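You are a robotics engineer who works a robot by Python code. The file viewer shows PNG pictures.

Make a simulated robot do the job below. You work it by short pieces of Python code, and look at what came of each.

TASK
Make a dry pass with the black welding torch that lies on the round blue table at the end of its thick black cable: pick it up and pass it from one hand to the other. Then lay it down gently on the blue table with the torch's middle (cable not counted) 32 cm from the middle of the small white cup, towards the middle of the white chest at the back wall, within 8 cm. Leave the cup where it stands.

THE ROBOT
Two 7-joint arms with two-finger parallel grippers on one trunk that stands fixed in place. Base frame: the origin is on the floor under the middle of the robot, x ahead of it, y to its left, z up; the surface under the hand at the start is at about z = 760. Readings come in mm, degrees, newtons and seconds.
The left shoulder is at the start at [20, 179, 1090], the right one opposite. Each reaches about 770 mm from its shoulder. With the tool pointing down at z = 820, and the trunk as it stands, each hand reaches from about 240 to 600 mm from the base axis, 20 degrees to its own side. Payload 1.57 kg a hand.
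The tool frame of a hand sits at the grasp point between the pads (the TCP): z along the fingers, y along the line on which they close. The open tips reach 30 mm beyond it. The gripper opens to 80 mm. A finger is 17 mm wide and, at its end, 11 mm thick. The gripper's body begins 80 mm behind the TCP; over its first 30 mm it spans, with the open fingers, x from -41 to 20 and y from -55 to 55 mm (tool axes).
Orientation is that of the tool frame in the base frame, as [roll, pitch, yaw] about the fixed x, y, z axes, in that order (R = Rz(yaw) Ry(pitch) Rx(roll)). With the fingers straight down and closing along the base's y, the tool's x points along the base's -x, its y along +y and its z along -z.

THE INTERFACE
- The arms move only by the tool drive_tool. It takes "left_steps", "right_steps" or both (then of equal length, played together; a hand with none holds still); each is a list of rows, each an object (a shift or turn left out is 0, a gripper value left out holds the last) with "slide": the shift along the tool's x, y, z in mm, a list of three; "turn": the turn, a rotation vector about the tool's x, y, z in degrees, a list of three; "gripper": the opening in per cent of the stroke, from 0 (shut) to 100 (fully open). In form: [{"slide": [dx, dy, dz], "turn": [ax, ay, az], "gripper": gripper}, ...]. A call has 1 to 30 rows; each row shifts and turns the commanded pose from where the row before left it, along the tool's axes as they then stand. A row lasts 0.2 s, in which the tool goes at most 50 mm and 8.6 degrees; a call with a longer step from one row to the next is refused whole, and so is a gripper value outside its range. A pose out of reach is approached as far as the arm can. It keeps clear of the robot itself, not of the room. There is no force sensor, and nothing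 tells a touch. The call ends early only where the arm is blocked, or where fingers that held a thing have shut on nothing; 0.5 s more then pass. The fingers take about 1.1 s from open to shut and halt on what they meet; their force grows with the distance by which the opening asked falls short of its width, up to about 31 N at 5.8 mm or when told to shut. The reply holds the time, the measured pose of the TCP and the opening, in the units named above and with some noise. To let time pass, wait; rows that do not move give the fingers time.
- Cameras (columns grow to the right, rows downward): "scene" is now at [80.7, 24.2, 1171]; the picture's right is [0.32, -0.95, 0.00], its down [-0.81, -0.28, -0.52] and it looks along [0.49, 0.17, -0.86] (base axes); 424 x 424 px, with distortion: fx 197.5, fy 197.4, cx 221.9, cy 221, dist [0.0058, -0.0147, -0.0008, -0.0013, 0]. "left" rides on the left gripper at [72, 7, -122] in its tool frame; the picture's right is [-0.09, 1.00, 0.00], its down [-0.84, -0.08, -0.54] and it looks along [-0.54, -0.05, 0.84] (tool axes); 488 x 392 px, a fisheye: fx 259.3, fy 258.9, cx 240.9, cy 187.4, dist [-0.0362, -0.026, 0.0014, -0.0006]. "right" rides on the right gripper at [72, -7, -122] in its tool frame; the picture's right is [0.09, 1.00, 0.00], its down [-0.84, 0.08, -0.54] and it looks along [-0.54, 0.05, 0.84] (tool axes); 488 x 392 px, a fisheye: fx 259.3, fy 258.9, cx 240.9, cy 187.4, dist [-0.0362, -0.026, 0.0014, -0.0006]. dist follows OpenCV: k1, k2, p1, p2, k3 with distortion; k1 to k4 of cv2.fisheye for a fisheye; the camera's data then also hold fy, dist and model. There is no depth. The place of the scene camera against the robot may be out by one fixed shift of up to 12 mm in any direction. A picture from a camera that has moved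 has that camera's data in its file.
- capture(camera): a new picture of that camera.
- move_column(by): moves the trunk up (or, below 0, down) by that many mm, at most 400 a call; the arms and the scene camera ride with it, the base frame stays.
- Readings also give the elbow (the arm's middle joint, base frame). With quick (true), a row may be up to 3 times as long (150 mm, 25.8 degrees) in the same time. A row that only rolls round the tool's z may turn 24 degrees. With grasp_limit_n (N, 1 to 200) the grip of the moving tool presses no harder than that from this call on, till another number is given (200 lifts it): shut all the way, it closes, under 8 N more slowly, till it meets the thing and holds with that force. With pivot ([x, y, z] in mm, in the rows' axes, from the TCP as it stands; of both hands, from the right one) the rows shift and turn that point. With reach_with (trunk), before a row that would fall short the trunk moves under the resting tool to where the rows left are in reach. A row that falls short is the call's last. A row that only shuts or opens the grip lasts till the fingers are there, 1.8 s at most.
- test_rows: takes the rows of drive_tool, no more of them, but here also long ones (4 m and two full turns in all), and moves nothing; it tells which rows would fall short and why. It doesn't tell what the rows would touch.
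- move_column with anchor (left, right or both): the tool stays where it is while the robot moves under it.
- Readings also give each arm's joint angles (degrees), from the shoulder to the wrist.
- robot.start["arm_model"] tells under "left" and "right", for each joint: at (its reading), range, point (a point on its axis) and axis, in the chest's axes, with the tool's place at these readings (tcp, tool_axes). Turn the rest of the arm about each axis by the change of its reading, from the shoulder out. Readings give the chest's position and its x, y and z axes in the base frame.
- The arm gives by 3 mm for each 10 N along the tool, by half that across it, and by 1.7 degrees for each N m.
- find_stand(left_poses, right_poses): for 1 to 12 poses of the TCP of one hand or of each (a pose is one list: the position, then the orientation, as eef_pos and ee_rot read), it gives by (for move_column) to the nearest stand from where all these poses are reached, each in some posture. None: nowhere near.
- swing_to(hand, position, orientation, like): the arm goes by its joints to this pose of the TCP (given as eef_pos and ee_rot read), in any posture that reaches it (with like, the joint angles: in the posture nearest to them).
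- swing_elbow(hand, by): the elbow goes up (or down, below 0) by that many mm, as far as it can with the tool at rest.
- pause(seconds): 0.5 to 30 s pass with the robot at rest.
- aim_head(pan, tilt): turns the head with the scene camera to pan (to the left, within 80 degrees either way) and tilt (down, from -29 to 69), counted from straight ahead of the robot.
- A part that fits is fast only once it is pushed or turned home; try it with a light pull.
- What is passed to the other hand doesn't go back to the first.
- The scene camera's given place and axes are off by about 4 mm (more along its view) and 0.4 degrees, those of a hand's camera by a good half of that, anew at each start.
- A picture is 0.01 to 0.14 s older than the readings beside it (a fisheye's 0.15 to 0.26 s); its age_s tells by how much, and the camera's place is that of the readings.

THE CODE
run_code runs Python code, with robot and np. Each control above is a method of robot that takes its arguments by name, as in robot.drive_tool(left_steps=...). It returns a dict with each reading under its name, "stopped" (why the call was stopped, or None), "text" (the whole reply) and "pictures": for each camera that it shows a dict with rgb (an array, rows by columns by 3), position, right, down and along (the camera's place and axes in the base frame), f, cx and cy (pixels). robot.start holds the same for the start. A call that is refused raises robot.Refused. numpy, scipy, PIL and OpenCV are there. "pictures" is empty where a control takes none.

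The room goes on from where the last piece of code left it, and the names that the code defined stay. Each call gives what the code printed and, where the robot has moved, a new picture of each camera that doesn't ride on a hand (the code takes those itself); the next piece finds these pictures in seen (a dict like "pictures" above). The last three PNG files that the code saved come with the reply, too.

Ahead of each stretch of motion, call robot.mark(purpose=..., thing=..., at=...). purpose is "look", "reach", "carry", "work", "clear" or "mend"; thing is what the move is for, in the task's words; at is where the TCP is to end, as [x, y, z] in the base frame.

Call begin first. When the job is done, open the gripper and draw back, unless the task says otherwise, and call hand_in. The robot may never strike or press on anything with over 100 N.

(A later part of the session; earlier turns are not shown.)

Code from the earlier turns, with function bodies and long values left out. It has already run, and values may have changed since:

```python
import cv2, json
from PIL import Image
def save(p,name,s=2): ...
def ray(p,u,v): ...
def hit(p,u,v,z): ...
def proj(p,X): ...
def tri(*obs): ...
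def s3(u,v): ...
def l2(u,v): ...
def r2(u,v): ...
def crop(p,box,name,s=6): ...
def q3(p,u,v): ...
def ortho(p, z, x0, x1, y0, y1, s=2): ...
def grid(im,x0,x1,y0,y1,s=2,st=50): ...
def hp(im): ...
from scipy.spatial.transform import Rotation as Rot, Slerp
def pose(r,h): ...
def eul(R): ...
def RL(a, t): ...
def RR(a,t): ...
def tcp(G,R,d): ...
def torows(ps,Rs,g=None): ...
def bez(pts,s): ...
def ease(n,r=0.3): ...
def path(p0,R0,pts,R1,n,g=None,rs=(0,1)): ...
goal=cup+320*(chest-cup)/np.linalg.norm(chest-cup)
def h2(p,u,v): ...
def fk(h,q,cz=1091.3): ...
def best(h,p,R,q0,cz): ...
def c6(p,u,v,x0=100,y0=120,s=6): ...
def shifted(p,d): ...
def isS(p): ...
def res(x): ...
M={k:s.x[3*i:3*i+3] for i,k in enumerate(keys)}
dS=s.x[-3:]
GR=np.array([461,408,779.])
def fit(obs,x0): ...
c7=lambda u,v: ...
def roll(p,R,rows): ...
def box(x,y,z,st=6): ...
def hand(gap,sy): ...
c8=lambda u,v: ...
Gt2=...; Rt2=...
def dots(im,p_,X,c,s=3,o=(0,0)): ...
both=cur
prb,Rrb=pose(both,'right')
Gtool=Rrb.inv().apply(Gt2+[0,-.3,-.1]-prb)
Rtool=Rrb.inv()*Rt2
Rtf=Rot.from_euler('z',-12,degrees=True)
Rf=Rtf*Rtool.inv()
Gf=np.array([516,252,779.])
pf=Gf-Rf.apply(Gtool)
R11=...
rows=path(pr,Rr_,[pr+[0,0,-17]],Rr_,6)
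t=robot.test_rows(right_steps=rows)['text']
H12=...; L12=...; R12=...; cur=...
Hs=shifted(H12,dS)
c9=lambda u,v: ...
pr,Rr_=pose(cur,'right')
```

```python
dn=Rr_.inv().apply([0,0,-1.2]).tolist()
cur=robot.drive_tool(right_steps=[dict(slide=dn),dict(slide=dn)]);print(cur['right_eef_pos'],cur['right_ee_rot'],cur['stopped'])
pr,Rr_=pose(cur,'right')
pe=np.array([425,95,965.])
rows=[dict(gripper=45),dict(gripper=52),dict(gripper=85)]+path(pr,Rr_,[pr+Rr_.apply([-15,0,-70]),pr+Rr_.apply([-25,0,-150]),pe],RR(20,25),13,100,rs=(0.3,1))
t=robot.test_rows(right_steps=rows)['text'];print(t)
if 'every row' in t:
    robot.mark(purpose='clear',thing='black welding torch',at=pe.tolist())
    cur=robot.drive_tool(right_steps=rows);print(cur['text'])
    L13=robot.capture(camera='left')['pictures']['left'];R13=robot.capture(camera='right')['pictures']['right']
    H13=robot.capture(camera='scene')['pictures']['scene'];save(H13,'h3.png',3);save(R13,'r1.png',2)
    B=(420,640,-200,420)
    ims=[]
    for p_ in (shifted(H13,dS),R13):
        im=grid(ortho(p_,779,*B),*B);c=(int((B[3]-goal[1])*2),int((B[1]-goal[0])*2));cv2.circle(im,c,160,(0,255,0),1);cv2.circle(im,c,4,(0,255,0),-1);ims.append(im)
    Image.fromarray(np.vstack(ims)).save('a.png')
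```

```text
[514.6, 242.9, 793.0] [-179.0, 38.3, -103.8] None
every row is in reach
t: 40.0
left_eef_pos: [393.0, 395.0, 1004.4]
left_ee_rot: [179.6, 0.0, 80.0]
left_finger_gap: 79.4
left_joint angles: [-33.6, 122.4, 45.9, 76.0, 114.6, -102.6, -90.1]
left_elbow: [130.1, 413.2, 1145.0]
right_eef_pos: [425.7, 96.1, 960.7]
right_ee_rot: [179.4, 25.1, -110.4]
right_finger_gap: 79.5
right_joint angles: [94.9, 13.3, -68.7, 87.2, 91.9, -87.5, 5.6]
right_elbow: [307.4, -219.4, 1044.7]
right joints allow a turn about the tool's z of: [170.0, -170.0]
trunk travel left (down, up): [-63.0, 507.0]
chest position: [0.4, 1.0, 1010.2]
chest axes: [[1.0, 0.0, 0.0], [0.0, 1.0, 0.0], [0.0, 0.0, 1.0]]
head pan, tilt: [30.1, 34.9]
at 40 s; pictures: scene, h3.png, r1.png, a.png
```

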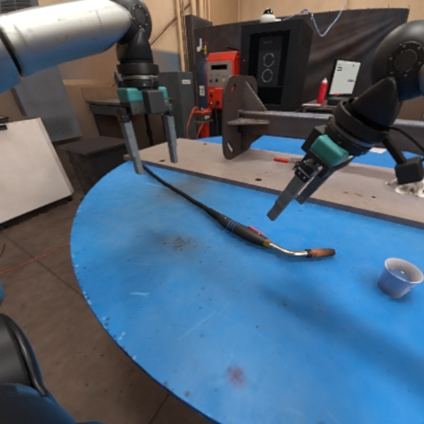

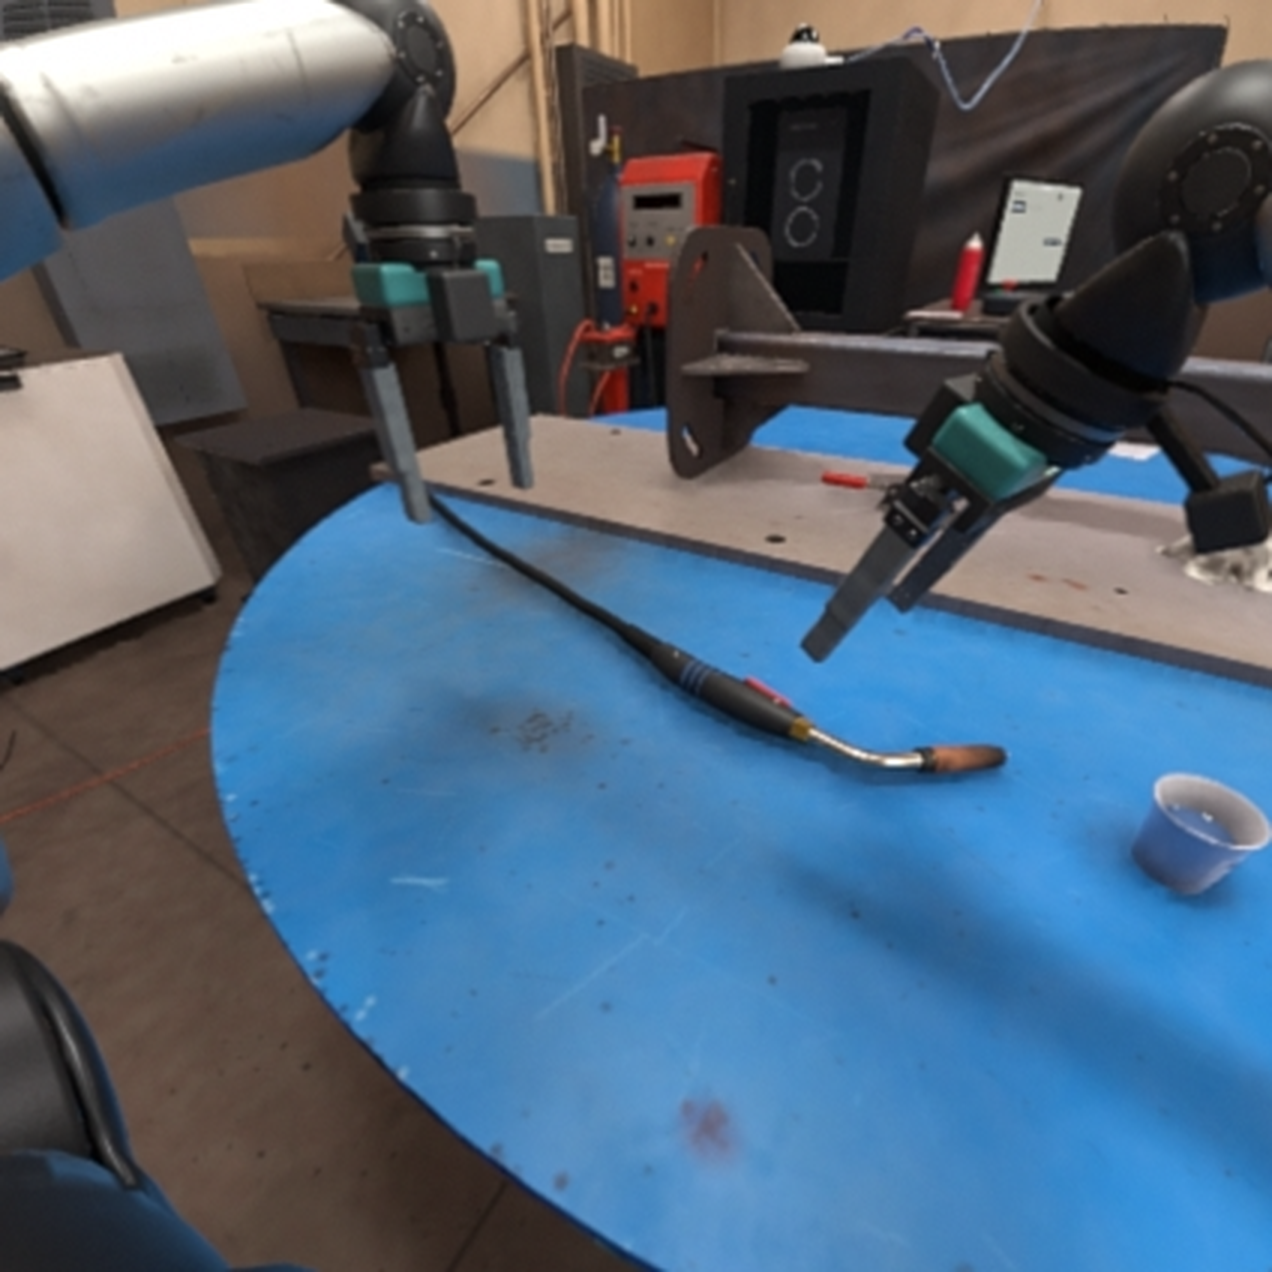

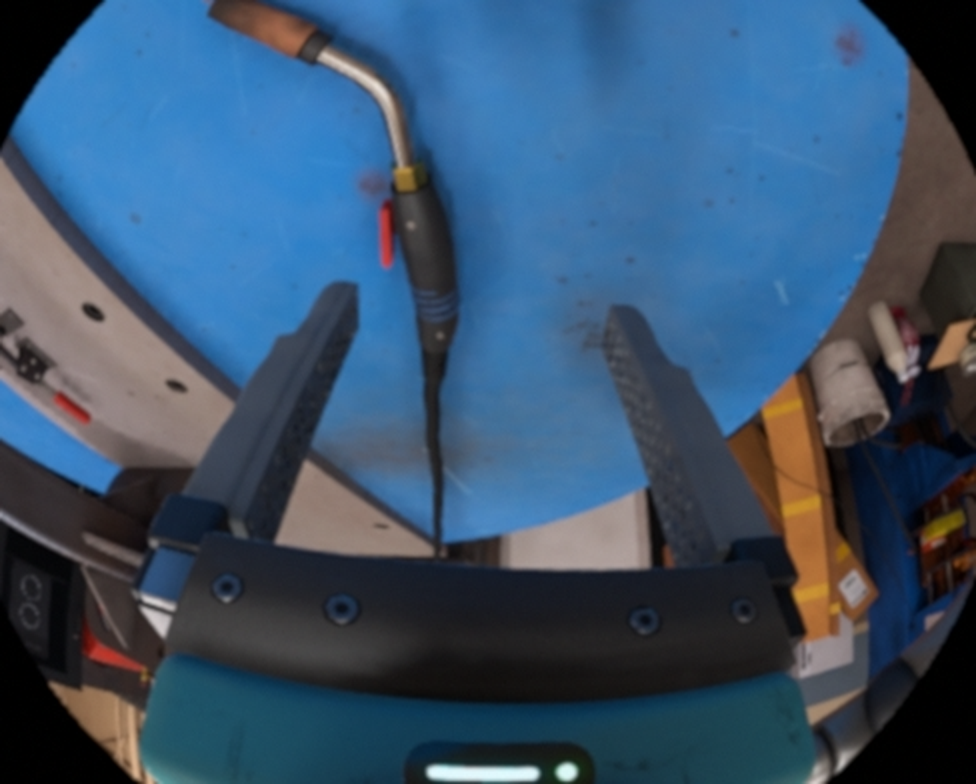

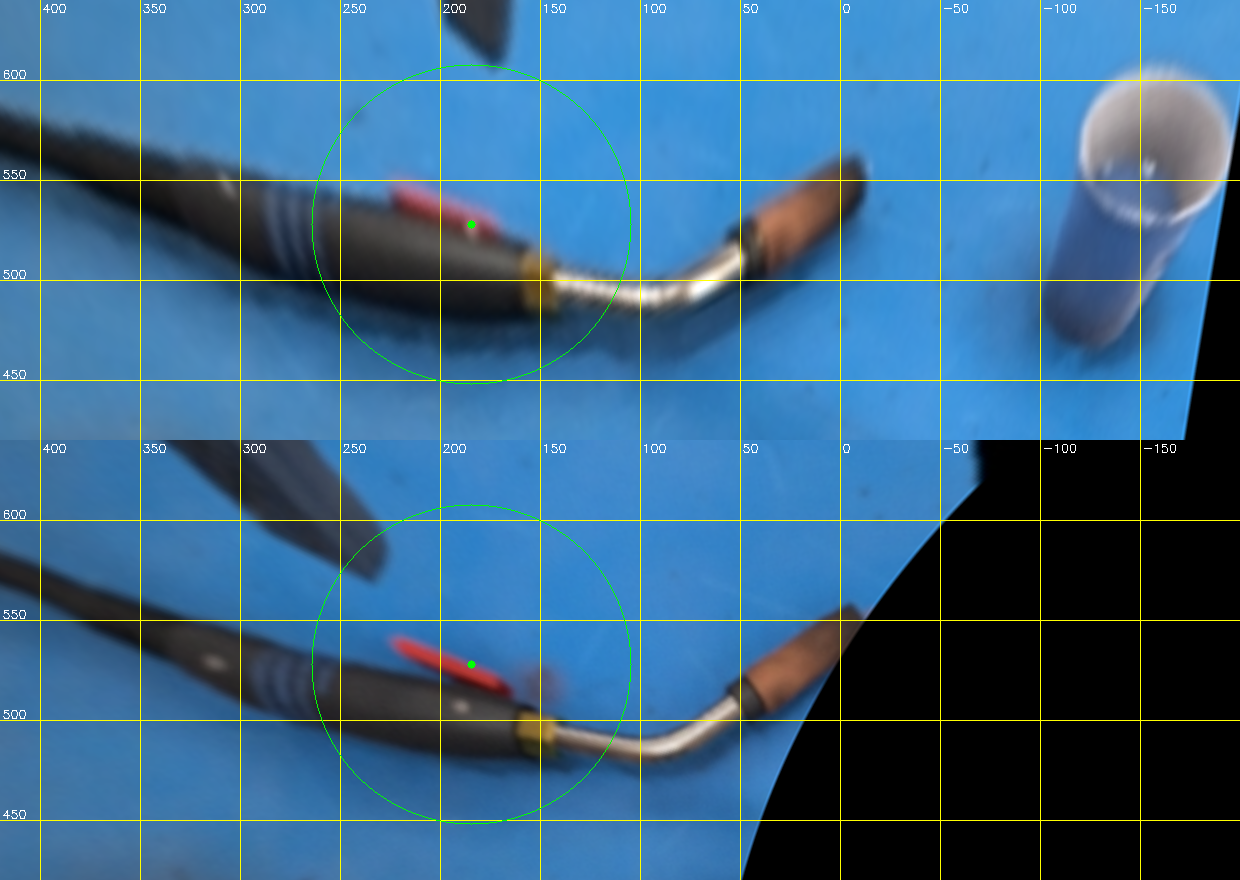

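Request:
hand_in()

```text
Handed in.
```

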